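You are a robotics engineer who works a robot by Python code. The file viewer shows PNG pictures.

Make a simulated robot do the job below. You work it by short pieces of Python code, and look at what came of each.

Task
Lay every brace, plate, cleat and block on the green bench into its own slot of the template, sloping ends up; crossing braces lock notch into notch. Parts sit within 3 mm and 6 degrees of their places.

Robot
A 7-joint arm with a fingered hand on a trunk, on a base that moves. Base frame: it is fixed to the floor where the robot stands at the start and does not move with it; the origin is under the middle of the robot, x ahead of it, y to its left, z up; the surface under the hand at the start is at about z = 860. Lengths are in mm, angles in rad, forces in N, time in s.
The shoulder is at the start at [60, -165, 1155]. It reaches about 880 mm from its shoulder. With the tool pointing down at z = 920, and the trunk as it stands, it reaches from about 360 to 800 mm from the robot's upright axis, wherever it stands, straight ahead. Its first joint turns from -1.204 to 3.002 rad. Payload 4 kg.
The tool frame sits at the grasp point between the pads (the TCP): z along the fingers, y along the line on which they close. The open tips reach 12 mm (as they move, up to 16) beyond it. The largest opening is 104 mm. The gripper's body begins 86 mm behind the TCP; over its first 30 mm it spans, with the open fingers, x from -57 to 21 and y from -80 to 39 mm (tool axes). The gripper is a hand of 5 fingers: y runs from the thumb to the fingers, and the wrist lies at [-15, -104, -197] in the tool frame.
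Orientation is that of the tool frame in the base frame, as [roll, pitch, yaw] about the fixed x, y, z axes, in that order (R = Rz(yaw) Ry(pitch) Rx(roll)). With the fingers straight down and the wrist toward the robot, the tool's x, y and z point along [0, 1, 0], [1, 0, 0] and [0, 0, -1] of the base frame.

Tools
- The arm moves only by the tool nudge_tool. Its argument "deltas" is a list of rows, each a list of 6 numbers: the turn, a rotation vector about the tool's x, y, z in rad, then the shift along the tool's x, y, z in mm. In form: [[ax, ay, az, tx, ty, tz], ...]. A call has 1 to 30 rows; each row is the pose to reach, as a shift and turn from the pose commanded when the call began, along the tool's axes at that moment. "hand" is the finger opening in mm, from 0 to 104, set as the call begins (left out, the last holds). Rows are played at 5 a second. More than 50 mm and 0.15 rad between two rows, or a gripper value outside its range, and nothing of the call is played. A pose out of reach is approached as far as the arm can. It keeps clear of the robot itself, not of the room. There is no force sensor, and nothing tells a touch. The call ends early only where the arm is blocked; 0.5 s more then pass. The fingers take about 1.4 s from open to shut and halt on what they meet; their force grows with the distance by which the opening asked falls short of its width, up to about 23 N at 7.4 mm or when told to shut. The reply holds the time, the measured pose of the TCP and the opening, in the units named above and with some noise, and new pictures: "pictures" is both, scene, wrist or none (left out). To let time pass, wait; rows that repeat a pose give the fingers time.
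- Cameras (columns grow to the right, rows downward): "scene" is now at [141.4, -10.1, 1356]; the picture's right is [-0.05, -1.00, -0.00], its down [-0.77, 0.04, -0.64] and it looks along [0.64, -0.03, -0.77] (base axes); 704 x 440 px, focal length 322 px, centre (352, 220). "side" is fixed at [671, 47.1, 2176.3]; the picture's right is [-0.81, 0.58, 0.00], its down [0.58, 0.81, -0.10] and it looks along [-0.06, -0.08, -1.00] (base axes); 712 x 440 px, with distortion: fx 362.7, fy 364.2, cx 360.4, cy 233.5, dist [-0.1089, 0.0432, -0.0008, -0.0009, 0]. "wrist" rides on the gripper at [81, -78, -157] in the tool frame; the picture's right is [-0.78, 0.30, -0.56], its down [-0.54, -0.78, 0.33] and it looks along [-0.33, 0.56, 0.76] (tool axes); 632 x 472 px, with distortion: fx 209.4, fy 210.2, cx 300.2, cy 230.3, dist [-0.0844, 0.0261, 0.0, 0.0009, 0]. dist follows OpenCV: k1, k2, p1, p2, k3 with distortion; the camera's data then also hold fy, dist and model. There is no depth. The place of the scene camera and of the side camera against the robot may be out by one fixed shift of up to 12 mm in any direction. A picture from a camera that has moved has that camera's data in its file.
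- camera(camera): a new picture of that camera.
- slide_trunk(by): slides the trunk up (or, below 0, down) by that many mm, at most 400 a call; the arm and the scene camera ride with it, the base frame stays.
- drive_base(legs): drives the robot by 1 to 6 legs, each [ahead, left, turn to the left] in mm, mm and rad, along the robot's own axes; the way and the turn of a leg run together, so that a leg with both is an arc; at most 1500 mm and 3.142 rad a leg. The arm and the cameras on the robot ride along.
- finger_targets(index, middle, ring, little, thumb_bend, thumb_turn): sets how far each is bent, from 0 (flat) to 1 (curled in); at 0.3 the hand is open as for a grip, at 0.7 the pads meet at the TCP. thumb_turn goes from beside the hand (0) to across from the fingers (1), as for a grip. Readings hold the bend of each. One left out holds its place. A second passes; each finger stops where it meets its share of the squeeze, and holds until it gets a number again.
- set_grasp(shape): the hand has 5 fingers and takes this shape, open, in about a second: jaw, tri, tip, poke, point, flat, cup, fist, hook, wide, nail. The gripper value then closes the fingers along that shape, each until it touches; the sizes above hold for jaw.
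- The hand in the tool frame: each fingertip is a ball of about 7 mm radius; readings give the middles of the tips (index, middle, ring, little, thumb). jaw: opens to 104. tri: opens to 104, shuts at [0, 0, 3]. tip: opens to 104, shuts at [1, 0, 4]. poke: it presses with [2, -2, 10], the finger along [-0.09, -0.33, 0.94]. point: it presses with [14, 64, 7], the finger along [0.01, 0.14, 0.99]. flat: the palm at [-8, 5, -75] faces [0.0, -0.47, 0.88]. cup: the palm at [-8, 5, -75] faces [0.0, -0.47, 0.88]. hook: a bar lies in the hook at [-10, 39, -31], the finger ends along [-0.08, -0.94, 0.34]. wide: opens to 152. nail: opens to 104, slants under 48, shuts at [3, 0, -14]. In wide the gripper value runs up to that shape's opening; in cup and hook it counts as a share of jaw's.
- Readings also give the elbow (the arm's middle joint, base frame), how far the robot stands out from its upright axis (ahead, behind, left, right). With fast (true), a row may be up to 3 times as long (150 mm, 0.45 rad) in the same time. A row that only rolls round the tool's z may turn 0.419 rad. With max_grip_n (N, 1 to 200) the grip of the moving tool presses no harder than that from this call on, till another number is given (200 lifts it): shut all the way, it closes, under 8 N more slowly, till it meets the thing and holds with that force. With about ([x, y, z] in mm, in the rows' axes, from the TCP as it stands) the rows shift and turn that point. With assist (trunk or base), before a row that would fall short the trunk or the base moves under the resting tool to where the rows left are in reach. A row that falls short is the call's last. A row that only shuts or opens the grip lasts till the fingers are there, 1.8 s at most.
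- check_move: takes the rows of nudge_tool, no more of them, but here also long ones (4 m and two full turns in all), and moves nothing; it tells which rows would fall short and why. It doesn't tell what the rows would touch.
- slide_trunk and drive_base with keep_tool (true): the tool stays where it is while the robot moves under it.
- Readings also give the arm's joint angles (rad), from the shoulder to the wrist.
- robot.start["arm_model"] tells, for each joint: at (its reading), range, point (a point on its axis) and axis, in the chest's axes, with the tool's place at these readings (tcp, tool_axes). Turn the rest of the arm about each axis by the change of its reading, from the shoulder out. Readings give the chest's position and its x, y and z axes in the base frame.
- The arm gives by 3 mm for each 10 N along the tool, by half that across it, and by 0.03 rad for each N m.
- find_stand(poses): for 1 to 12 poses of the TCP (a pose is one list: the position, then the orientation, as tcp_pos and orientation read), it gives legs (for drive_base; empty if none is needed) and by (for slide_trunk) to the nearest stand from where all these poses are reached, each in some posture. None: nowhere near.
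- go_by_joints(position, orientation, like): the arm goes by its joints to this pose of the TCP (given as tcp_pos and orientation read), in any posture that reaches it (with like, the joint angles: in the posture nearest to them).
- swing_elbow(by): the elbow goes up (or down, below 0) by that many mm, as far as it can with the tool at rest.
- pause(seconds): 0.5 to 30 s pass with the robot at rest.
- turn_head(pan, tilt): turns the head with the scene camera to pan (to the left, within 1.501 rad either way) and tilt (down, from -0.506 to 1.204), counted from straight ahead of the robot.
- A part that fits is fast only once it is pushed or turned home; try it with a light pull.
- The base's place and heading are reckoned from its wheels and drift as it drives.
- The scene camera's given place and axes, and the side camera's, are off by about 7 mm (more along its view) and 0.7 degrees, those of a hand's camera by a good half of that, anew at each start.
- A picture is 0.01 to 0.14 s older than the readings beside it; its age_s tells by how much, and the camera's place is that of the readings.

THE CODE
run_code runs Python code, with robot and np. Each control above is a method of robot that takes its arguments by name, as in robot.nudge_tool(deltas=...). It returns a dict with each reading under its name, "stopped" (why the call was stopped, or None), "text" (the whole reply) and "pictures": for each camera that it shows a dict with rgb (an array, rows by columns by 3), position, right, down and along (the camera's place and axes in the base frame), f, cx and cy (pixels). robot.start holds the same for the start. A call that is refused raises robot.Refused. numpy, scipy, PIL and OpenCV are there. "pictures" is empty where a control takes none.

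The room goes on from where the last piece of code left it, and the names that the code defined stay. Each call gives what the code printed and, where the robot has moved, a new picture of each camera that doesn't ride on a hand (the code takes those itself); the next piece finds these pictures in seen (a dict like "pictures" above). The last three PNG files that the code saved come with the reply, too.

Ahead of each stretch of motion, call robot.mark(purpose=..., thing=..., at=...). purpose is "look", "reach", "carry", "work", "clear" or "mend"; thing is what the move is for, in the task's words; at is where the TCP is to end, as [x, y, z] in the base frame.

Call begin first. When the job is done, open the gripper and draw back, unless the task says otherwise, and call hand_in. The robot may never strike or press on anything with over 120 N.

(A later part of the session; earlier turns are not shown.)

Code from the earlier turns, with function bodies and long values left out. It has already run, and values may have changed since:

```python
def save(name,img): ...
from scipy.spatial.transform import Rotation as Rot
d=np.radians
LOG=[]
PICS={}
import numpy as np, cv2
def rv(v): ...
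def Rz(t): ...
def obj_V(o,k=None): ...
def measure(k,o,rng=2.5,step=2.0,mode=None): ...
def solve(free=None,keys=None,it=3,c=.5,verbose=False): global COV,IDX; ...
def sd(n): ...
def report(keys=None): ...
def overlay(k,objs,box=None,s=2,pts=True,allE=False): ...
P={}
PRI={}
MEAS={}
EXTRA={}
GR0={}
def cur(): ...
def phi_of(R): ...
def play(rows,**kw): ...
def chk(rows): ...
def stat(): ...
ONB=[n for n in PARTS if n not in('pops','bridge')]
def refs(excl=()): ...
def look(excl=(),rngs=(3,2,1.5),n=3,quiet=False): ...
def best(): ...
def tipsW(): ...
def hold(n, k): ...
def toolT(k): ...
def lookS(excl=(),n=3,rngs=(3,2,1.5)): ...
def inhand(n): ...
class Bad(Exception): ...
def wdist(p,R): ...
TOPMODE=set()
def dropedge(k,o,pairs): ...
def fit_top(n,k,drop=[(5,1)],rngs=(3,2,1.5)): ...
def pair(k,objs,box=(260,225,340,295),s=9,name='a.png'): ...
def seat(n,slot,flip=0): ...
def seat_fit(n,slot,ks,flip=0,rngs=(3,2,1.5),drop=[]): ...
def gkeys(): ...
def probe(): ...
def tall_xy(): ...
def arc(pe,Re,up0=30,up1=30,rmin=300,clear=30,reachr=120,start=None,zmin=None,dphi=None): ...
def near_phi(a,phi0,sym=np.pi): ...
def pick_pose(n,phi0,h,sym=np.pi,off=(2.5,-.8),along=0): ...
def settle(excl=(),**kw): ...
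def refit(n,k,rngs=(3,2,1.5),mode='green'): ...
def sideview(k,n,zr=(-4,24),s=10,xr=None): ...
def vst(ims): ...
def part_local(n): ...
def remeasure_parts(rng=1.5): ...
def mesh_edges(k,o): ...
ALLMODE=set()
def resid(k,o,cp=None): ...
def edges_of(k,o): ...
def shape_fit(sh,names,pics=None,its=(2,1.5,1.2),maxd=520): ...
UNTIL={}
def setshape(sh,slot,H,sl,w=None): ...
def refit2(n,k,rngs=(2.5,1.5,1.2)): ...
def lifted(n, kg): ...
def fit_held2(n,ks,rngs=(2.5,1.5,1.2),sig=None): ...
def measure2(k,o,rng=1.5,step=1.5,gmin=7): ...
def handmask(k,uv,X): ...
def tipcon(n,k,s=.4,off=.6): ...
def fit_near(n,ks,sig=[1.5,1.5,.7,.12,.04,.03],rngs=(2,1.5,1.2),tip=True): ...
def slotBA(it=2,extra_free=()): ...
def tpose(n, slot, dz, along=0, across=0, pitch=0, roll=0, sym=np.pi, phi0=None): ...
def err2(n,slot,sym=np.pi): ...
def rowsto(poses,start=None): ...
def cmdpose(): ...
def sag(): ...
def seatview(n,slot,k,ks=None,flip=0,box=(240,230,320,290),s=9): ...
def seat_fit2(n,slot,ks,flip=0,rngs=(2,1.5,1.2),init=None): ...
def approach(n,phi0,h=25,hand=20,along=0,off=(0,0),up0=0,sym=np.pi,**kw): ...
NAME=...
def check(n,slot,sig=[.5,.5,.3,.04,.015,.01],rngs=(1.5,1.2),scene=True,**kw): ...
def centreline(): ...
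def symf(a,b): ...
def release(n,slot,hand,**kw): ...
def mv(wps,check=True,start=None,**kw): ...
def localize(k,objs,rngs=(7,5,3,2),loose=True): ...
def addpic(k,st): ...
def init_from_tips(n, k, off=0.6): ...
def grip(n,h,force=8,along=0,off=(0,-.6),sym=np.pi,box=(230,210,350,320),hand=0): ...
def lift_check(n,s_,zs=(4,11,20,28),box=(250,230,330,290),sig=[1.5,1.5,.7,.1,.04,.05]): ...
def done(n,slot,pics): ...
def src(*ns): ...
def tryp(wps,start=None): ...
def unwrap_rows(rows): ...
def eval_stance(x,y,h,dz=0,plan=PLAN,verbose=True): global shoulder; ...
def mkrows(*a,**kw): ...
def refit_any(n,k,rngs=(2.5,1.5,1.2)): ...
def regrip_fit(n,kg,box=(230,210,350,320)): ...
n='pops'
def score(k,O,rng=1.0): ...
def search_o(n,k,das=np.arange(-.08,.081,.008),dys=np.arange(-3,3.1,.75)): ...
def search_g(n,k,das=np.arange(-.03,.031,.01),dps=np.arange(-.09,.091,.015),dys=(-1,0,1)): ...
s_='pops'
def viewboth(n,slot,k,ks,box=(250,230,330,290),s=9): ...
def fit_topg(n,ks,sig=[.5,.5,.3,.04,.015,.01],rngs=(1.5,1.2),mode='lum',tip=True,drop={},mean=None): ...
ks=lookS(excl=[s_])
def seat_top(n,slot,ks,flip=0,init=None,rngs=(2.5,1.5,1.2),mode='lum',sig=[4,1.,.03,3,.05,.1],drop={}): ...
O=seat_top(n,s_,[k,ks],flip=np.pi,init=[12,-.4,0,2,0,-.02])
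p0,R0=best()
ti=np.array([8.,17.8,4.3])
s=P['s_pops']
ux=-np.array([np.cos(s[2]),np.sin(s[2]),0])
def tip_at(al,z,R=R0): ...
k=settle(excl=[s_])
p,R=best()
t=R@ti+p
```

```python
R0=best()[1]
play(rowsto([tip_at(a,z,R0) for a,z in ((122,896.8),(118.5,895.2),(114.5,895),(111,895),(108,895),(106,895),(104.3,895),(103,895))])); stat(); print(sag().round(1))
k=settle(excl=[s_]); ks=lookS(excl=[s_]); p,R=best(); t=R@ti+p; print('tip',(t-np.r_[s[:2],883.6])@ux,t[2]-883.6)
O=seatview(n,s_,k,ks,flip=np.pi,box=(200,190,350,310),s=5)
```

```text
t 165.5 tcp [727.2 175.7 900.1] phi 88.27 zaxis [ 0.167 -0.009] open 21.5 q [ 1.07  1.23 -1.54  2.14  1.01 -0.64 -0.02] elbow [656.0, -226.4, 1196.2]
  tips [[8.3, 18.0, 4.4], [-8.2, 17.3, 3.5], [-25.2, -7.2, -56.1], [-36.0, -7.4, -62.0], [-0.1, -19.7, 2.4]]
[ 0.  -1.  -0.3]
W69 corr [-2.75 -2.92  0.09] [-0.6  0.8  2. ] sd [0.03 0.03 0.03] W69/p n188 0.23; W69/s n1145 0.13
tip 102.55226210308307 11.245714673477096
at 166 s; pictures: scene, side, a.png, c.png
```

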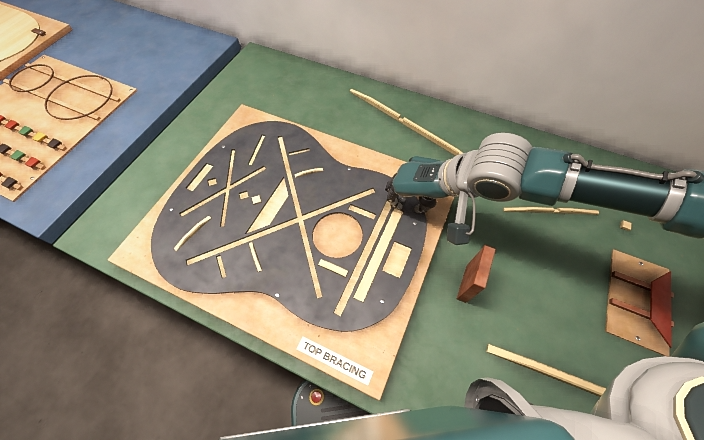

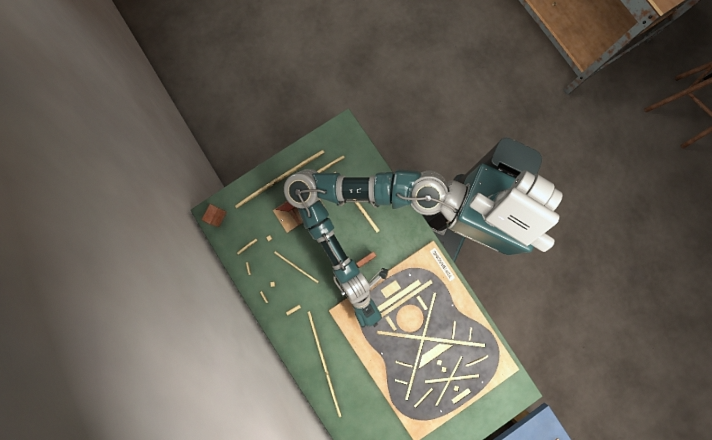

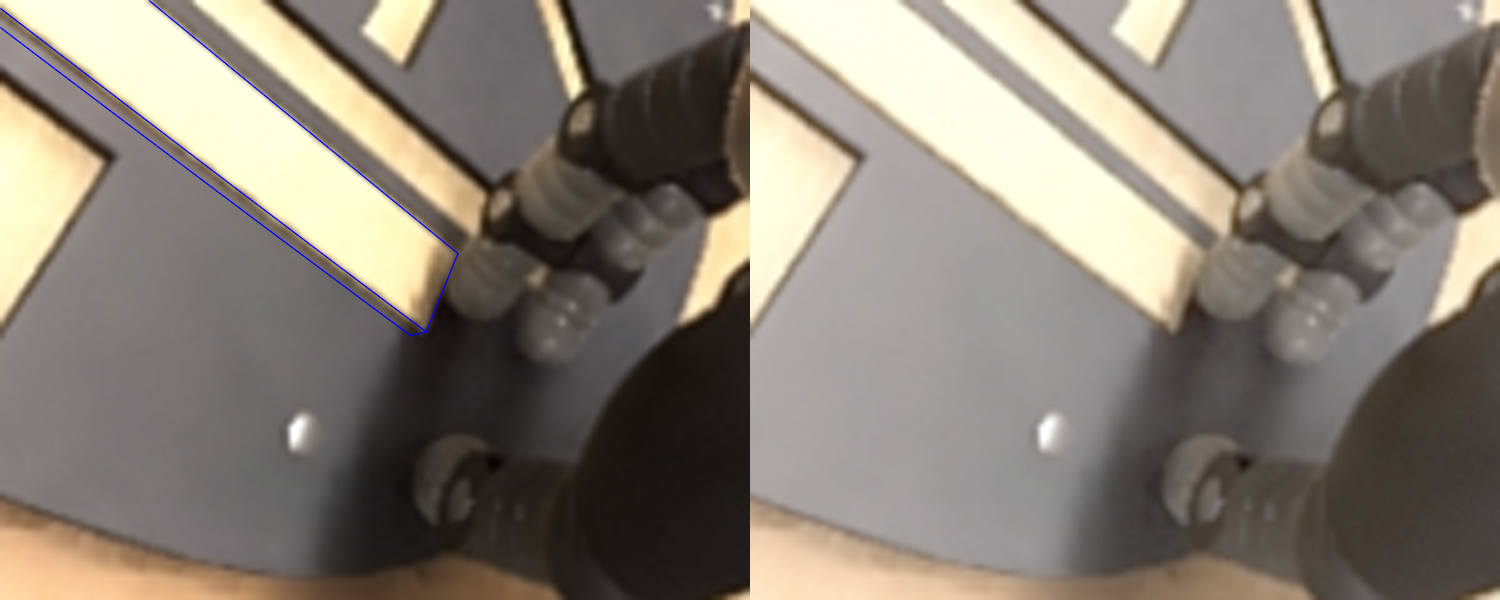

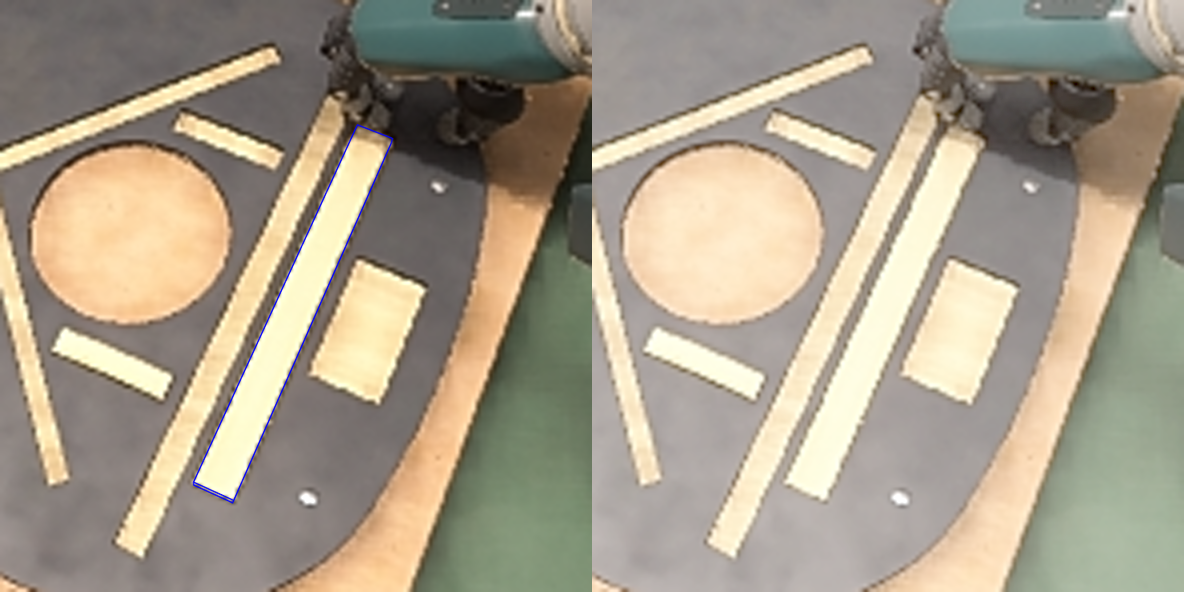

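```python
O=seat_top(n,s_,[k,ks],flip=np.pi); done(n,s_,[k,ks])
seen_=set()
for l in LOG:
    if l.get('shape')=='nail':
        t=np.array(l['fingertips']); key=(tuple(t[0]),tuple(t[4]))
        if key not in seen_:
            seen_.add(key); print(l['time'],'open',l['opening'],'z',l['tcp_pos'][2],'idx',t[0],'mid',t[1],'th',t[4],l['bend'])
for kk in PICS:
    if kk[0]=='W' and PICS[kk]['read'].get('shape')=='nail' and 'p_'+kk in P:
        R,p=toolT(kk); print(kk,PICS[kk]['read']['time'],p.round(1),'rel bench %.1f rel top %.1f'%(p[2]-P['bz'][0],p[2]-883.6),R[:2,2].round(3),PICS[kk]['read']['opening'])
print(P['g_k1'],P['g_sh2'])
```

```text
SEAT pops along -0.21 across 0.13 dz -0.29 (ends -0.72 0.14) yaw 3 roll -13 sd dz 0.11 end 0.25 W69/p n526 0.11; S43/p n171 0.16
3.3 open 103.1 z 1126.1 idx [ 1.4 58.2  3.1] mid [ -8.7  -3.7 -43.1] th [  0.7 -58.9   1.9] [0.31, 0.9, 0.92, 0.92, 0.3, 0.97]
4.6 open 104.0 z 1125.9 idx [ 1.  58.4  2.3] mid [ -9.1  -3.9 -47. ] th [ -0.1 -59.3   2. ] [0.3, 0.93, 0.95, 0.96, 0.3, 0.97]
8.8 open 21.5 z 904.1 idx [  2.1  18.4 -14.6] mid [ -9.1  -3.9 -47. ] th [  1.7 -19.4 -14.9] [0.72, 0.93, 0.95, 0.96, 0.5, 1.0]
12.1 open 22.1 z 854.5 idx [  2.   17.8 -14. ] mid [ -9.1  -3.9 -47. ] th [  1.7 -19.4 -14.9] [0.72, 0.93, 0.95, 0.96, 0.5, 1.0]
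13.0 open 8.2 z 854.2 idx [  2.9   9.9 -12.4] mid [ -9.1  -3.9 -47. ] th [  2.7 -13.9 -13.8] [0.74, 0.93, 0.95, 0.96, 0.5, 1.0]
14.5 open 7.5 z 893.2 idx [  2.9   9.9 -12.4] mid [ -9.3  -2.7 -56.5] th [  2.2 -12.2 -14.3] [0.74, 0.99, 1.0, 1.0, 0.5, 1.0]
19.4 open 6.9 z 889.5 idx [  4.5   8.9 -14.5] mid [ -9.3  -2.7 -56.5] th [  2.2 -12.2 -14.3] [0.75, 0.99, 1.0, 1.0, 0.5, 1.0]
21.1 open 5.3 z 878.5 idx [  4.1   7.8 -13.4] mid [ -9.3  -2.7 -56.5] th [  2.7 -12.9 -15. ] [0.75, 0.99, 1.0, 1.0, 0.5, 1.0]
23.6 open 24.7 z 918.2 idx [  3.1  19.8 -14.4] mid [ -9.   -3.8 -47.1] th [  2.2 -20.6 -14.7] [0.71, 0.93, 0.95, 0.96, 0.5, 1.0]
31.6 open 26.8 z 867.4 idx [  2.3  20.2 -14.2] mid [ -9.   -3.8 -47.1] th [  2.4 -20.3 -15.3] [0.71, 0.93, 0.95, 0.96, 0.5, 1.0]
33.1 open 27.1 z 852.5 idx [  3.   18.7 -13.8] mid [ -9.   -3.8 -47.1] th [  2.4 -20.3 -15.3] [0.71, 0.93, 0.95, 0.96, 0.5, 1.0]
34.6 open 11.2 z 852.8 idx [  4.6  12.1 -13.6] mid [ -8.5  -4.5 -52.1] th [  3.3 -15.6 -14.6] [0.74, 0.96, 0.98, 0.99, 0.5, 1.0]
35.9 open 11.1 z 886.4 idx [  2.9  12.3 -13.4] mid [ -8.4  -3.2 -56.6] th [  2.4 -14.2 -15.5] [0.74, 1.0, 1.0, 1.0, 0.5, 1.0]
42.2 open 11.2 z 884.9 idx [  4.1  12.1 -14.4] mid [ -8.4  -3.2 -56.6] th [  1.8 -13.9 -15.1] [0.74, 1.0, 1.0, 1.0, 0.5, 1.0]
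44.4 open 11.7 z 879.2 idx [  4.1  12.1 -14.4] mid [ -8.4  -3.2 -56.6] th [  3.3 -14.9 -14.4] [0.74, 1.0, 1.0, 1.0, 0.5, 1.0]
46.1 open 22.1 z 878.0 idx [  3.6  15.9 -15.6] mid [ -8.4  -3.2 -56.6] th [  3.3 -19.2 -15.4] [0.73, 1.0, 1.0, 1.0, 0.5, 1.0]
46.6 open 22.9 z 878.1 idx [  2.8  16.9 -15.2] mid [ -8.4  -3.2 -56.6] th [  2.1 -19.1 -15.7] [0.72, 1.0, 1.0, 1.0, 0.5, 1.0]
47.8 open 21.5 z 878.9 idx [  3.8  16.9 -13.3] mid [ -7.9  -4.1 -47.2] th [  2.6 -17.1 -14.8] [0.72, 0.93, 0.95, 0.96, 0.5, 1.0]
49.8 open 22.0 z 927.2 idx [  3.4  17.7 -13.8] mid [ -7.9  -4.1 -47.2] th [  3.2 -17.9 -15.7] [0.72, 0.93, 0.95, 0.96, 0.5, 1.0]
W2 3.3 [ 736.8    6.8 1125.5] rel bench 265.4 rel top 241.9 [-0.004  0.002] 103.1
W3 8.8 [ 603.7 -130.9  904.8] rel bench 44.7 rel top 21.2 [-0.004  0.006] 21.5
W4 10.1 [ 599.6 -138.4  861. ] rel bench 1.0 rel top -22.6 [ 0.001 -0.003] 21.5
W5 11.2 [ 600.1 -138.5  855.2] rel bench -4.9 rel top -28.4 [ 0.001 -0.003] 21.5
W6 12.1 [ 600.3 -140.7  853.6] rel bench -6.5 rel top -30.0 [0.003 0.006] 22.1
W7 13.0 [ 600.4 -140.9  854.8] rel bench -5.3 rel top -28.8 [0.002 0.004] 8.2
W8 14.5 [ 599.7 -141.   894.8] rel bench 34.7 rel top 11.2 [0.003 0.003] 7.5
W9 16.4 [586.7 -30.  993.6] rel bench 133.5 rel top 110.0 [-0.006 -0.002] 7.5
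W10 19.4 [553.2 261.1 888.9] rel bench 28.8 rel top 5.3 [0.004 0.003] 6.9
W11 20.3 [554.3 257.6 883.2] rel bench 23.1 rel top -0.4 [-0.001 -0.003] 6.9
W12 21.1 [555.6 258.8 879.2] rel bench 19.1 rel top -4.4 [-0.     0.007] 5.3
W13 23.6 [555.3 257.4 917.8] rel bench 57.7 rel top 34.2 [-0.001  0.006] 24.7
W14 24.1 [555.6 258.1 917.7] rel bench 57.6 rel top 34.1 [-0.001  0.005] 24.7
W15 24.1 [555.5 258.1 917.7] rel bench 57.6 rel top 34.1 [-0.001  0.005] 24.7
W16 24.6 [555.6 258.1 917.6] rel bench 57.5 rel top 34.0 [-0.001  0.005] 24.7
W17 25.1 [555.6 258.1 917.6] rel bench 57.6 rel top 34.0 [-0.001  0.005] 24.7
W18 25.6 [555.6 258.  917.6] rel bench 57.5 rel top 34.0 [-0.001  0.005] 24.7
W19 32.1 [ 396.8 -155.3  867.1] rel bench 7.0 rel top -16.5 [-0.     0.001] 26.8
W20 34.6 [ 397.8 -154.4  852.8] rel bench -7.3 rel top -30.8 [0.003 0.001] 11.2
W21 35.9 [ 397.1 -155.4  885.3] rel bench 25.2 rel top 1.7 [-0.005 -0.005] 11.1
W22 42.7 [631.1 468.6 883.2] rel bench 23.1 rel top -0.4 [-0.002  0.008] 11.2
W23 44.1 [629.5 470.5 879.1] rel bench 19.0 rel top -4.5 [ 0.    -0.001] 11.5
W24 44.9 [629.1 471.2 878.4] rel bench 18.3 rel top -5.2 [-0.003  0.003] 11.9
W25 46.1 [628.6 472.2 877.9] rel bench 17.8 rel top -5.7 [-0.001  0.001] 22.1
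W26 46.6 [628.7 472.  878. ] rel bench 17.9 rel top -5.6 [-0.001  0.001] 22.9
W27 48.3 [633.4 467.2 878.4] rel bench 18.3 rel top -5.2 [-0.003  0.002] 21.5
[ 3.2   -0.75  -7.1    0.     0.     0.015] [ 4.35  -2.1   -1.678 -0.017  0.011 -0.085]
at 166 s; pictures: none, as the robot has not moved
```

```python
n='bridge'; s_='bridge'
pe,Re=pick_pose(n,d(-92),25,off=(0.5,0)); Re=Re@rv([0,0,0])
w=arc(pe,Re,up0=25,up1=20,dphi=d(-180)); print(np.array([q[0] for q in w]).round(0),len(mkrows(w,start=best())))
robot.mark(purpose='reach',thing=NAME[n],at=list(pe-[0,0,19]))
mv(w,hand=41); stat(); k=settle(excl=[n]); UNTIL[n]=list(PICS); print('off',(best()[0]-pe).round(2))
ks=lookS()
refit(n,k,mode='red')
save('a.png',overlay(k,refs()+[('p','bridge'),('p','rack')],(100,100,450,400),4))
save('b.png',overlay(ks,[('p','bridge'),('p','rack')],(590,230,704,370),6))
```

```text
[[ 727.  172.  925.]
 [ 726.  152.  964.]
 [ 756.  124.  963.]
 [ 782.   88.  961.]
 [ 803.   46.  957.]
 [ 818.   -0.  953.]
 [ 825.  -49.  949.]
 [ 825.  -99.  945.]
 [ 816. -148.  942.]
 [ 800. -194.  937.]
 [ 778. -236.  931.]
 [ 751. -272.  924.]
 [ 719. -301.  917.]
 [ 719. -301.  897.]] 38
t 174.4 tcp [ 718.2 -297.6  897.8] phi -92.21 zaxis [0.001 0.003] open 39.2 q [ 1.02  1.87 -1.71  2.02  0.94 -1.39  2.52] elbow [501.9, -336.9, 1298.6]
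  tips [[9.0, 28.1, 4.2], [-7.6, 26.7, 4.5], [-25.2, -7.2, -56.1], [-36.0, -7.4, -62.0], [0.0, -28.6, 3.3]]
W70 corr [-0.27 -2.5   1.34] [2.1 1.7 1.5] sd [0.08 0.1  0.05] W70/p n642 0.37
off [-0.79  2.36  1.79]
refit bridge [-0.321 -0.888  0.001 -0.231  0.     0.   ] W70/p n159 0.18
at 175 s; pictures: scene, side, a.png, b.png
```

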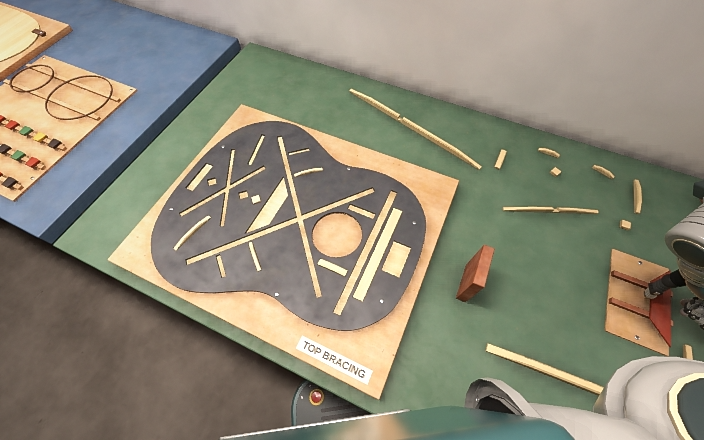

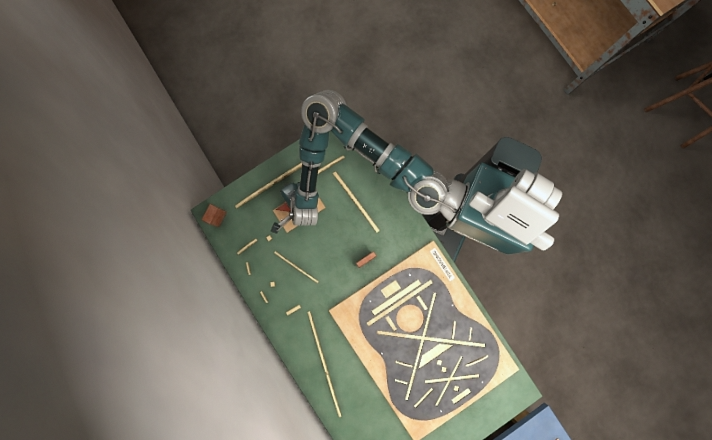

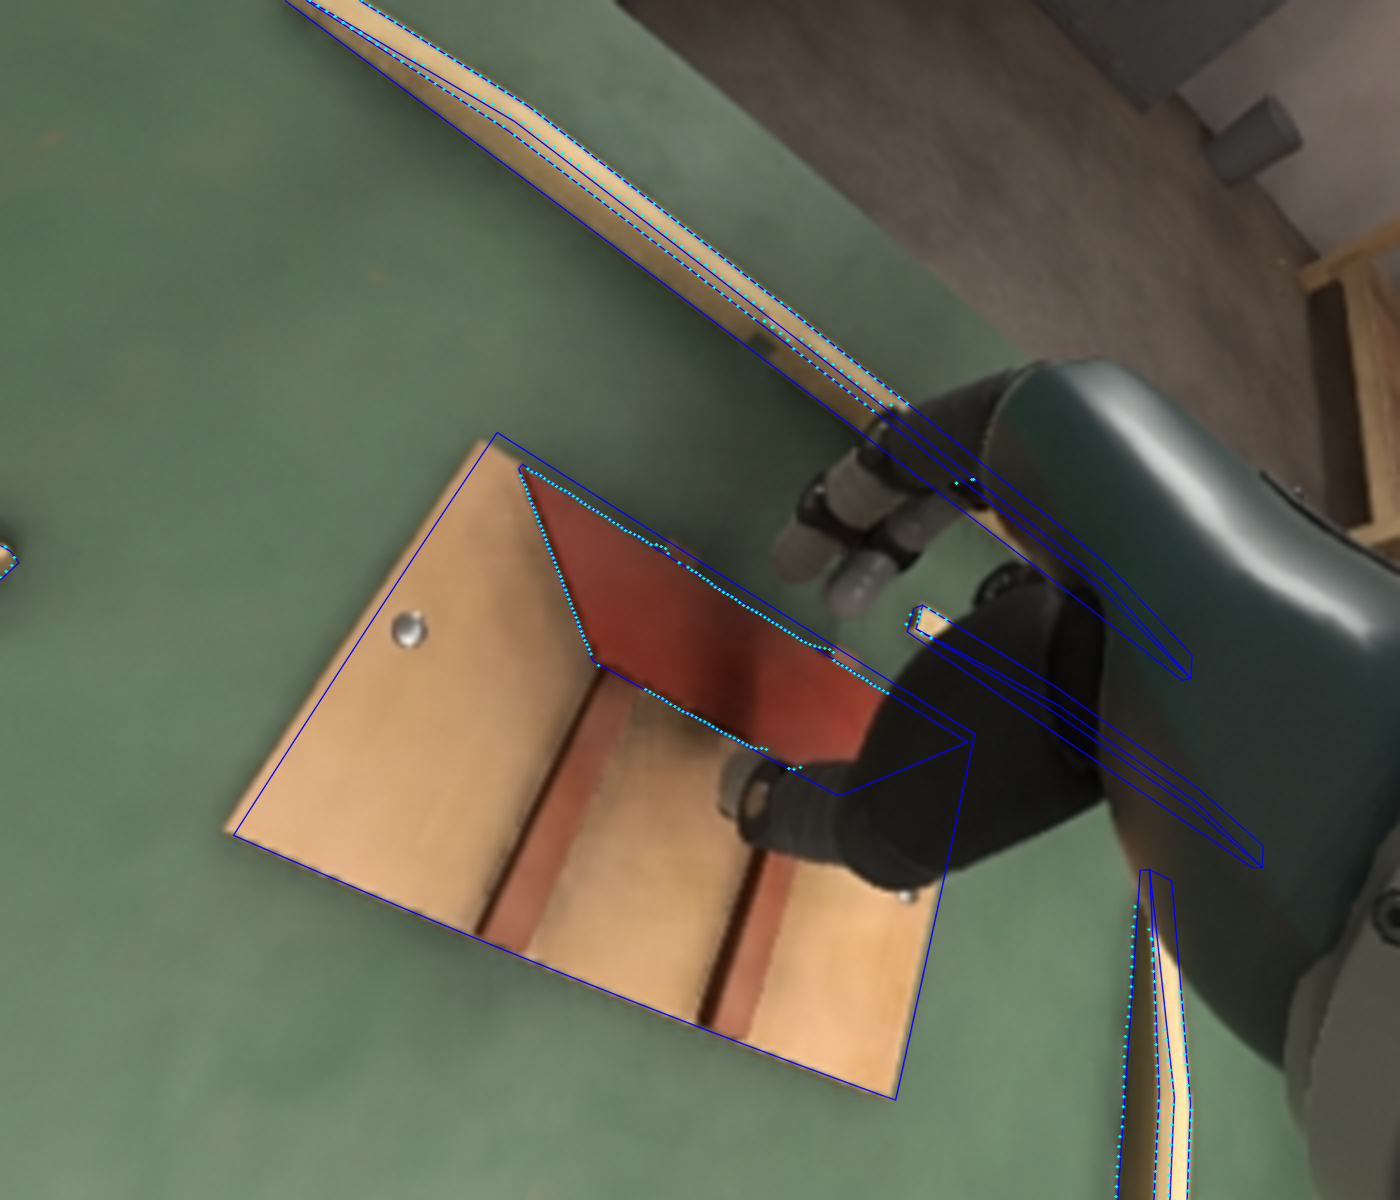

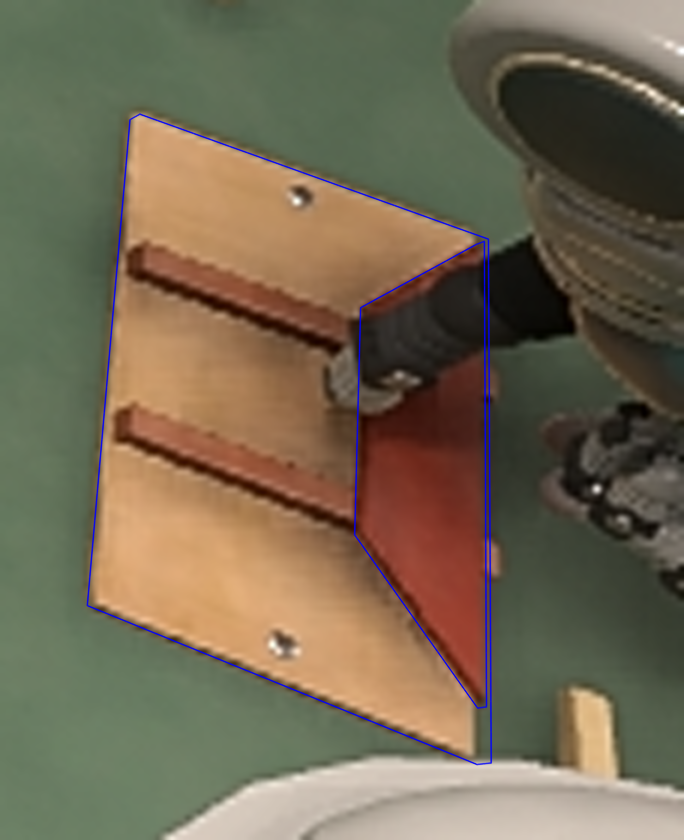

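```python
WK=['W58','W59','W60','W70']; SK=['S33','S34','S35','S43',ks]
RK=('p','rack'); print(PRI['h_rack'],PRI['o_rack'],PRI['h_bridge'],PRI['o_bridge'])
P['h_rack'][:2]=[170,98]; P['o_rack'][:2]=[720.5,-272.8]; PRI['h_rack'][0][:]=P['h_rack']; PRI['o_rack'][0][:]=P['o_rack']
for q in list(MEAS):
    if q[1]==RK: MEAS.pop(q)
for rng in (3,2,1.5,1.2):
    for kk in WK+SK:
        measure(kk,RK,rng,2,'green'); measure(kk,('p','bridge'),rng,1.5,'red')
    keys=[q for q in MEAS if q[0] in WK or (q[0] in SK and q[1] in(RK,('p','bridge')))]; keys=[q for q in keys if q[1][0]=='s' or (q[1][0]=='p' and q[1][1] in ONB+['rack','bridge'])]
    solve(free=['p_'+a for a in WK]+['o_rack','h_rack','o_bridge','h_bridge'],keys=keys,c=.35)
for a in ['p_'+a for a in WK]+['o_rack','h_rack','o_bridge','h_bridge']: print(a,P[a].round(3),sd(a).round(2))
report([q for q in keys if q[1]==RK]); report([q for q in keys if q[1][1]=='bridge'])
save('a.png',overlay(k,[('p','bridge'),('p','rack')],(140,190,370,390),5))
save('b.png',overlay('W60',[('p','bridge'),('p','rack')],(140,190,370,390),5))
print(best()[0])
```

```text
(array([170., 102.,   3.]), array([5., 5., 2.])) (array([ 721.   , -271.   ,   -0.035,    0.   ,    0.   ,    0.   ]), array([5.  , 5.  , 0.05, 0.  , 0.  , 0.  ])) (array([148. ,  31.9,   2.8,  73.6]), array([5., 3., 1., 5.])) (array([ 719.479, -301.446,   -0.035,   12.102,    0.   ,    0.   ]), array([15. , 15. ,  0.2,  0.3,  0. ,  0. ]))
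p_W58 [-2.711 -2.249  1.582 -0.004  0.003  0.001] [0.06 0.03 0.06 0.   0.   0.  ]
p_W59 [-2.709 -3.615  0.479 -0.005  0.001  0.002] [0.05 0.03 0.06 0.   0.   0.  ]
p_W60 [-2.206 -2.982  1.626 -0.005  0.002 -0.   ] [0.06 0.03 0.07 0.   0.   0.  ]
p_W70 [-0.361 -2.385  1.366  0.002  0.002  0.001] [0.07 0.06 0.04 0.   0.   0.  ]
o_rack [ 720.768 -273.802   -0.038    0.       0.       0.   ] [0.04 0.03 0.   0.   0.   0.  ]
h_rack [170.216 100.211   2.857] [0.08 0.05 0.09]
o_bridge [ 719.466 -300.722   -0.036   12.864    0.       0.   ] [0.06 0.03 0.   0.1  0.   0.  ]
h_bridge [147.852  32.1     3.289  74.135] [0.19 0.06 0.15 0.2 ]
W58/p n207 0.13; W59/p n212 0.14; W60/p n170 0.16; W70/p n217 0.16; S33/p n73 0.29; S34/p n64 0.37; S35/p n87 0.29; S43/p n104 0.30; S44/p n104 0.25
W58/s n35 0.16; W58/p n182 0.14; W59/s n32 0.22; W60/s n37 0.28; W70/p n123 0.20; W59/p n195 0.13; W60/p n181 0.19; S33/p n66 0.14; S34/p n64 0.13; S35/p n82 0.12; S43/p n92 0.15; S44/p n83 0.16
[ 718.517 -298.217  899.01 ]
at 175 s; pictures: a.png, b.png
```

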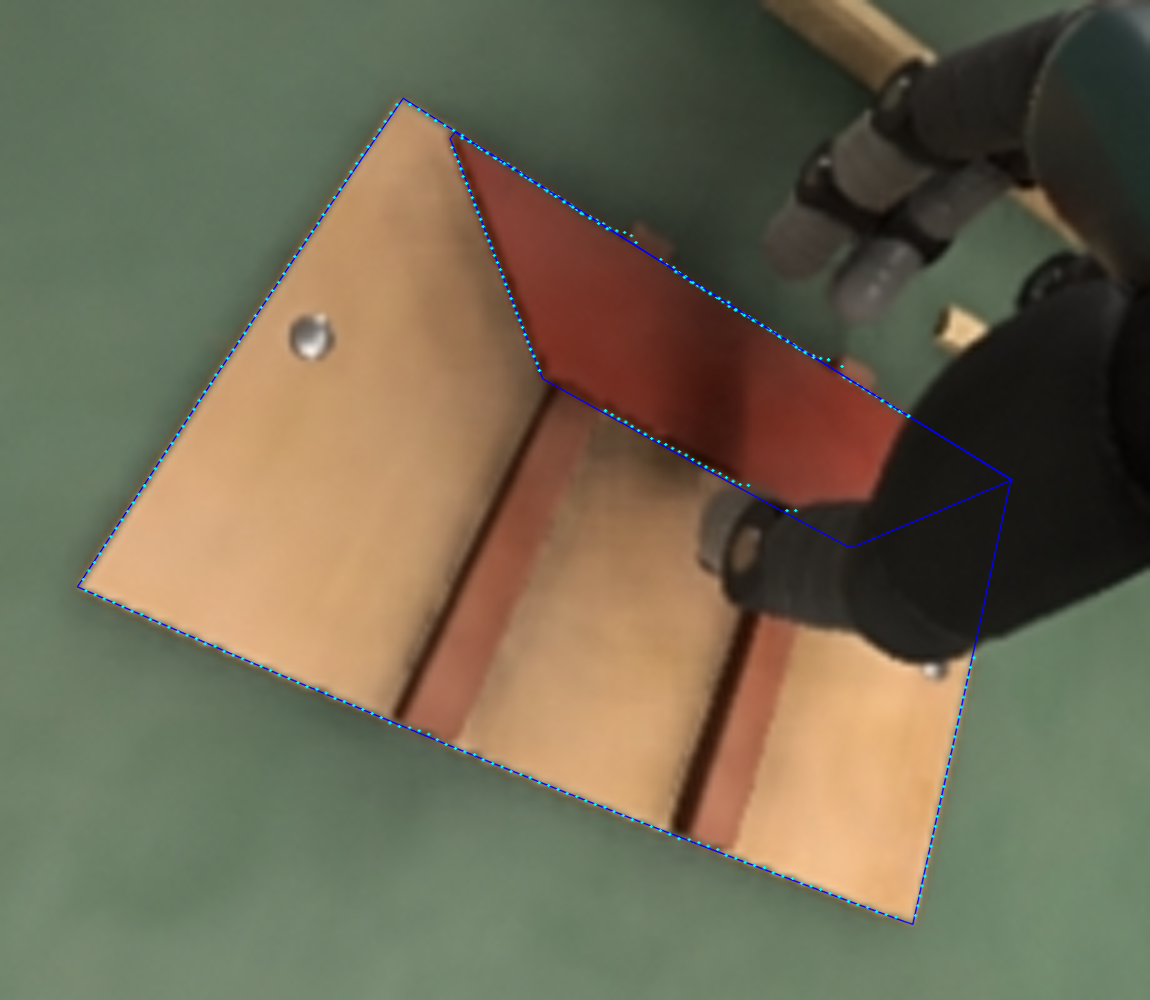

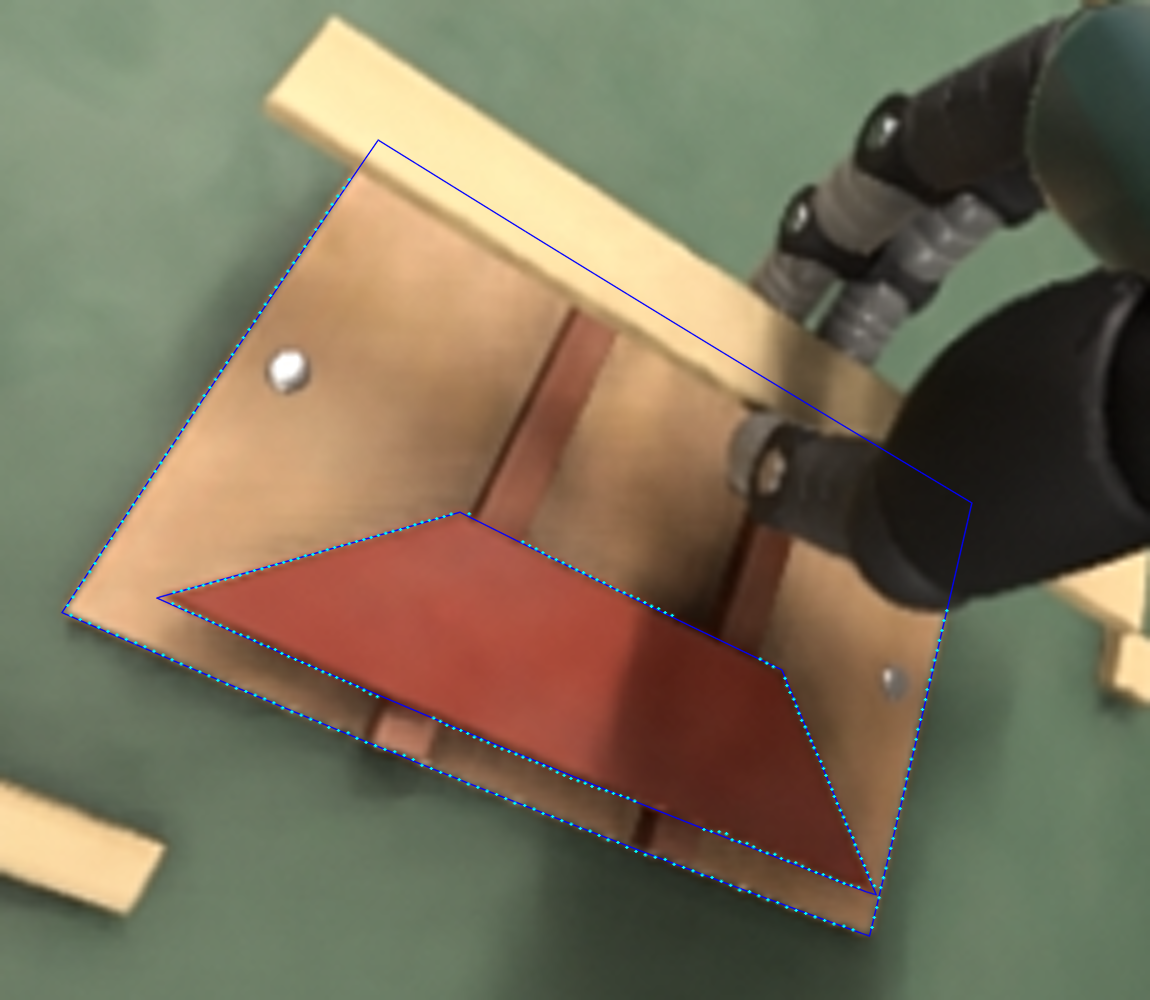

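```python
def regrip_fit(n,kg,box=(230,210,350,320)):
    o=P['o_'+n].copy(); sv=[a.copy() for a in PRI['o_'+n]]; init_from_tips(n,kg)
    if n=='bridge': refit(n,kg,(5,3,2,1.5),'red')
    else: refit_any(n,kg)
    hold(n,kg); print('in hand',P['g_'+n][:3],Rot.from_matrix(GR0[n]).as_euler('xyz'))
    pair(kg,[('p',n)],box,720//(box[2]-box[0]),'b.png'); lifted(n,kg); P['o_'+n][:]=o
P['h_bridge'][:]=[148,32,3.1,74]; P['o_bridge'][3]=13; PRI['o_bridge'][0][3]=13; PRI['o_bridge'][1][3]=.1
pe,Re=pick_pose(n,d(-92),5.9,off=(0.5,0.3)); Re=rv(Re[:,0]*-.025)@Re; print(Re@np.array([0,-30,0]))
mv([(pe+[0,0,6],Re),(pe,Re)],vmax=7,rad=0); s0=sag()
play([[0,0,0,0,0,0]],hand=0,max_grip_n=8); stat(); print('sag',s0.round(1),sag().round(1))
kg=look(excl=[n]); regrip_fit(n,kg,(200,190,380,320))
```

```text
[ 1.087 29.971 -0.75 ]
t 177.2 tcp [ 719.3 -299.2  877.9] phi -92.17 zaxis [ 0.007 -0.026] open 26.0 q [ 0.99  1.82 -1.75  1.98  0.9  -1.38  2.59] elbow [517.8, -333.4, 1293.0]
  tips [[8.2, 21.6, 4.2], [-8.8, 21.8, 3.7], [-24.9, -7.1, -58.8], [-35.6, -7.7, -65.2], [-0.1, -21.0, 3.0]]
sag [ 0.4  0.1 -0.5] [ 0.4 -0.3  0.3]
W71 corr [ 0.12 -3.23  1.27] [ 4.4 -0.8  1.6] sd [0.07 0.09 0.04] W71/p n588 0.35
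refit bridge [-0.095 -1.107 -0.019 -0.021  0.     0.   ] W71/p n142 0.18
in hand [0.095 1.998 5.794] [-3.117 -0.009  0.008]
at 177 s; pictures: scene, side, b.png
```

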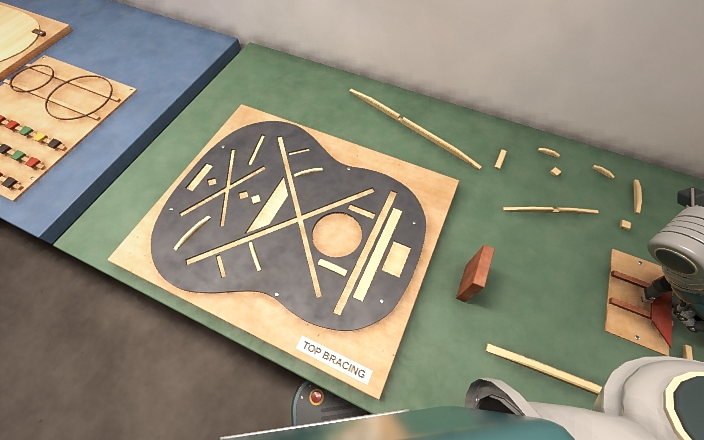

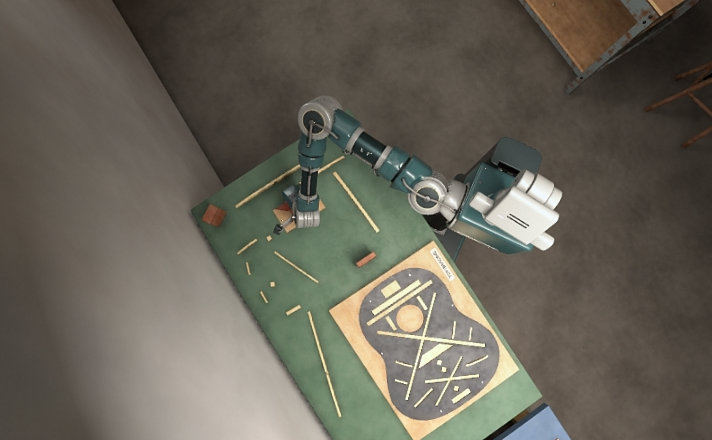

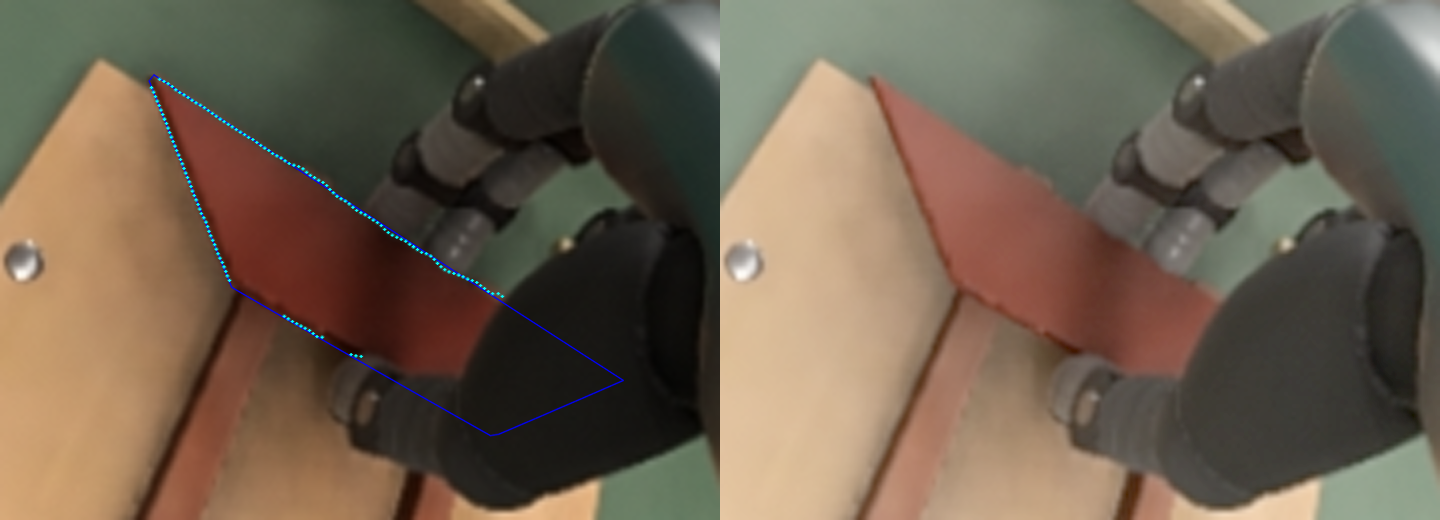

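```python
robot.mark(purpose='carry',thing=NAME[n],at=[626,431,899])
play([[0,0,0,0,0,-z] for z in (4,11,21,33)]); stat()
k=look(); ks=lookS()
def fit_red(n,ks,sig=[.5,.5,.3,.04,.015,.01],rngs=(1.5,1.2),tip=True):
    G=('g',n); PRI['g_'+n][0][:]=P['g_'+n]; PRI['g_'+n][1][:]=sig
    if tip: tipcon(n,[k for k in ks if k[0]=='W'][0],s=.5,off=1.)
    for rng in rngs:
        for k in ks: measure(k,G,rng,1.2,'red')
        solve(free=['g_'+n],keys=[(k,G) for k in ks if (k,G) in MEAS],c=max(.35,rng/4))
    EXTRA.pop(('tipcon',n),None)
    Rg,tg=inhand(n); e=Rot.from_matrix(Rg@np.diag([1,-1,-1]) if Rg[0,0]>0 else Rg@np.diag([-1,1,-1])).as_rotvec()
    print('in hand',tg.round(2),'rot',(e*1000).round(0),'sd',sd('g_'+n)[:3].round(2),(sd('g_'+n)[3:]*1000).round(0),end=' '); report([(k,G) for k in ks])
fit_red(n,[k,ks],sig=[1.5,1.5,.7,.05,.04,.05],rngs=(3,2,1.5,1.2))
pair(k,[('g',n)],(200,190,380,320),4,'a.png'); pair(ks,[('g',n)],(620,240,704,360),6,'b.png')
```

```text
t 178.6 tcp [ 718.1 -298.1  909.9] phi -92.10 zaxis [ 0.    -0.031] open 26.7 q [ 1.01  1.88 -1.68  2.04  0.94 -1.45  2.52] elbow [502.0, -337.8, 1303.6]
  tips [[8.2, 21.6, 4.2], [-8.8, 21.8, 3.7], [-24.9, -4.5, -64.7], [-37.3, -5.8, -69.8], [-0.1, -21.0, 3.0]]
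W72 corr [ 1.79 -2.07  1.39] [ 2.2  2.3 -1.6] sd [0.09 0.1  0.05] W72/p n682 0.36
in hand [0.14 1.72 5.92] rot [ 54. -28.   3.] sd [0.14 0.18 0.29] [7. 7. 5.] W72/g n153 0.16; S45/g n104 0.25
at 179 s; pictures: scene, side, a.png, b.png
```

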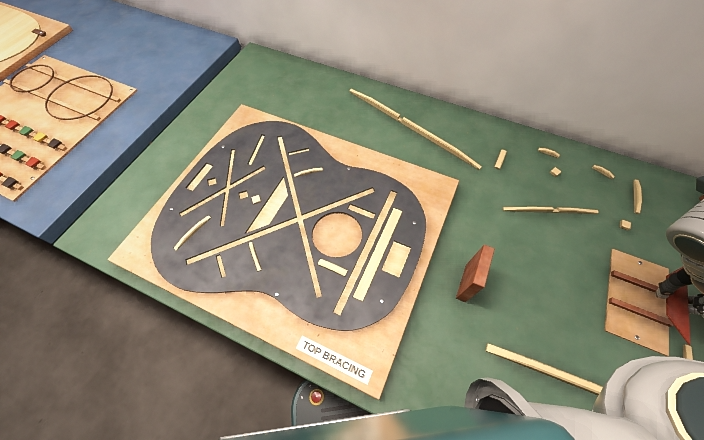

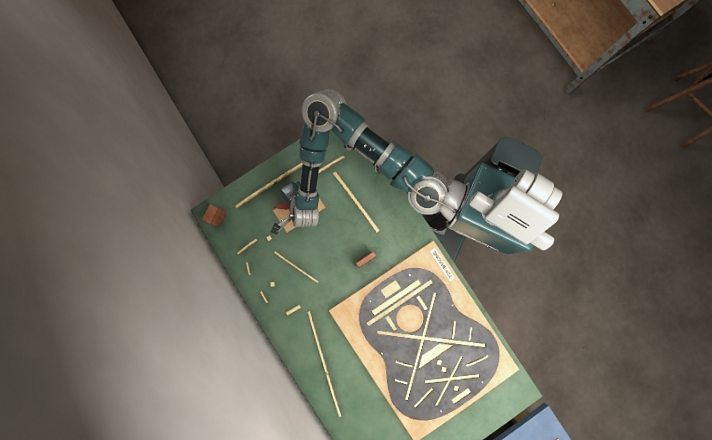

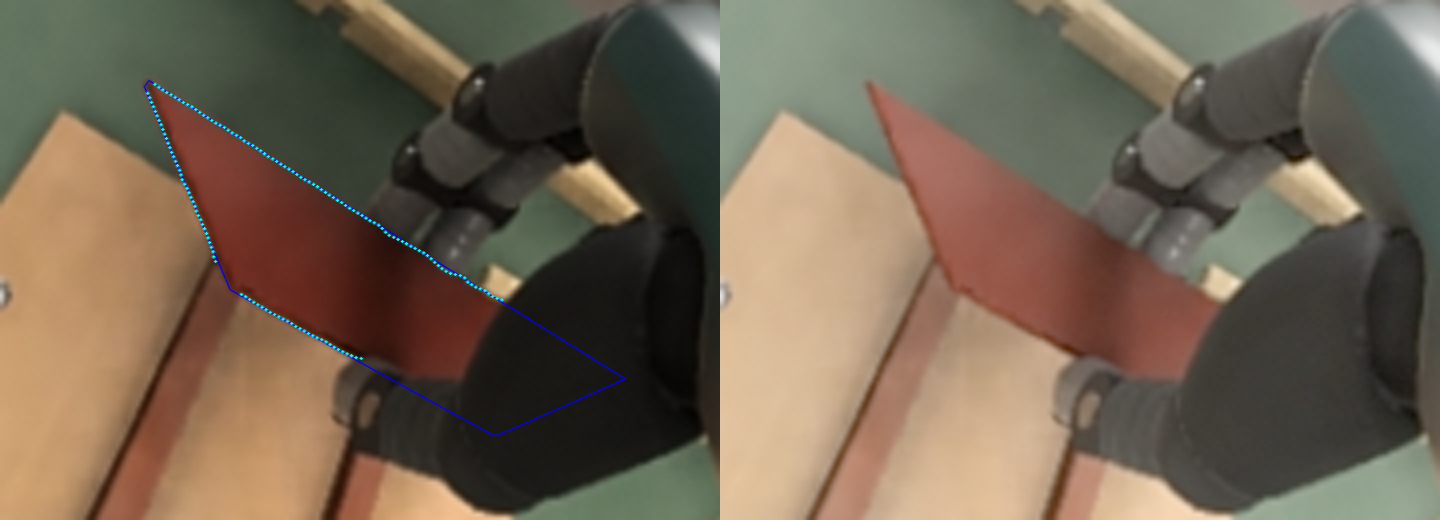

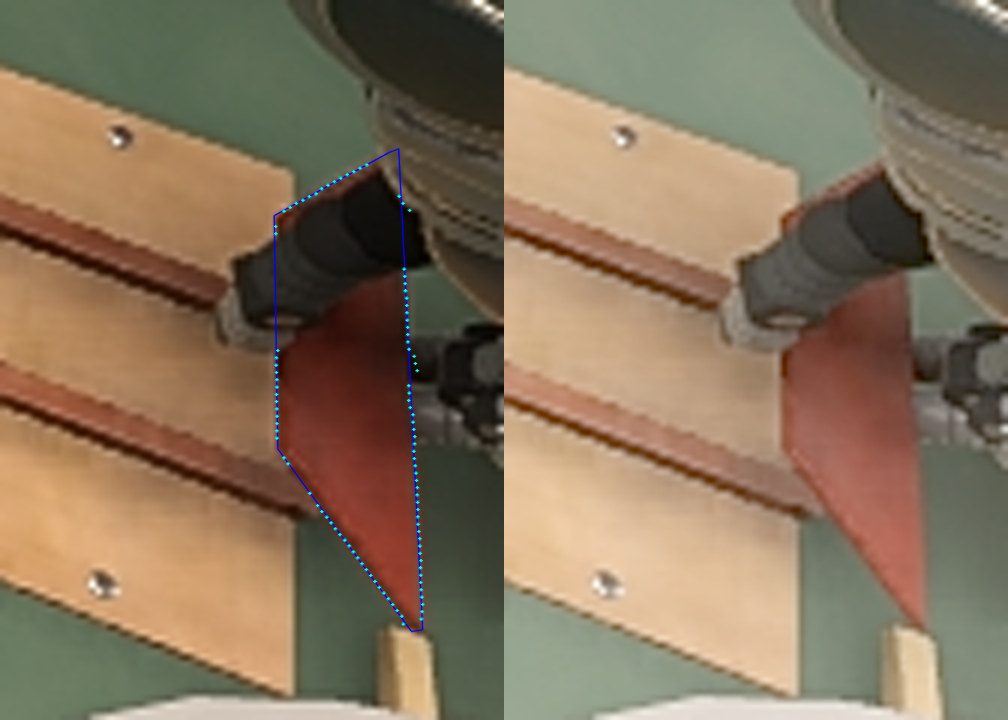

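```python
def mv(wps,check=True,start=None,**kw):
    pk={a:kw.pop(a) for a in('vmax','wmax','rad','ease','nmin') if a in kw}; st_=start or best()
    rows=mkrows(wps,start=st_,**pk)
    if len(rows)>30 and 'vmax' not in pk:
        fine=np.vstack([np.zeros(6),mkrows(wps,start=st_,**dict(pk,vmax=4,wmax=.012,ease=False))]); dd=np.diff(fine,axis=0)
        S=np.r_[0,np.cumsum(np.maximum(np.linalg.norm(dd[:,3:],axis=1)/49,np.linalg.norm(dd[:,:3],axis=1)/.146))]
        for a,b in((7,10),(5,8),(4,6),(3,5),(2,4)):
            i=np.arange(30)+.5; v=np.minimum(1,np.minimum(.2+.8*i/a,.08+.92*(30-i)/b))
            if v.sum()>=S[-1]:
                t=np.cumsum(v)/v.sum()*S[-1]; rows=np.array([np.interp(t,S,fine[:,j]) for j in range(6)]).T.tolist(); break
    a=np.vstack([np.zeros(6),rows]); 
    if np.linalg.norm(np.diff(a[:,3:],axis=0),axis=1).max()>49.8: raise Bad('step too long')
    if check:
        t=chk(rows)
        if not t.startswith('every row is in reach'): raise Bad(t)
    print(len(rows),'rows'); return play(rows,**kw)
PIT=.18; ROL=.02; SY=2*np.pi
pe,Re=tpose(n,s_,4+6+74*PIT,0,0,PIT,ROL,phi0=d(88),sym=SY); w=arc(pe,Re,up0=0,up1=25,dphi=d(180)); print(np.array([q[0] for q in w]).round(0),Re[:,2],np.degrees(phi_of(Re)))
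mv(w); stat()
k=settle(excl=[s_]); ks=lookS(excl=[s_],n=6); fit_red(n,[k,ks],sig=[1.5,1.5,.7,.05,.04,.05],rngs=(3,2,1.5,1.2)); e=err2(n,s_,sym=SY)
pair(k,[('g',n),('s',s_)],(210,195,330,305),6,'a.png'); pair(ks,[('g',n),('s',s_)],(235,175,300,245),10,'c.png')
```

```text
[[ 753. -246.  920.]
 [ 782. -191.  928.]
 [ 803. -128.  935.]
 [ 817.  -61.  941.]
 [ 821.   10.  945.]
 [ 814.   82.  948.]
 [ 798.  153.  949.]
 [ 772.  221.  948.]
 [ 737.  284.  946.]
 [ 695.  339.  943.]
 [ 647.  386.  938.]
 [ 625.  429.  934.]
 [ 625.  429.  909.]] [ 0.152  0.029 -0.988] 88.41507211632583
30 rows
t 185.0 tcp [623.7 430.5 904.8] phi 88.45 zaxis [0.155 0.03 ] open 27.6 q [ 1.27  0.43 -1.72  1.89  0.68 -0.91  0.66] elbow [724.5, 28.7, 1160.5]
  tips [[9.1, 21.3, 4.7], [-9.4, 21.0, 5.1], [-24.8, -3.4, -64.6], [-37.3, -5.8, -69.8], [-0.1, -22.2, 2.4]]
W73 corr [-1.69 -2.79 -1.68] [-1.  -1.   1.3] sd [0.04 0.03 0.04] W73/p n126 0.65; W73/s n844 0.11
in hand [1.21 1.08 6.14] rot [-14. -21.  15.] sd [0.16 0.29 0.55] [11. 16.  9.] W73/g n155 0.23; S46/g n33 0.85
ERR along 3.61 across -2.69 (ends +-1.80/--3.59) h 18.62 (ends 5.59/31.64) yaw 12.0 pitch 174 roll -50
at 185 s; pictures: scene, side, a.png, c.png
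```

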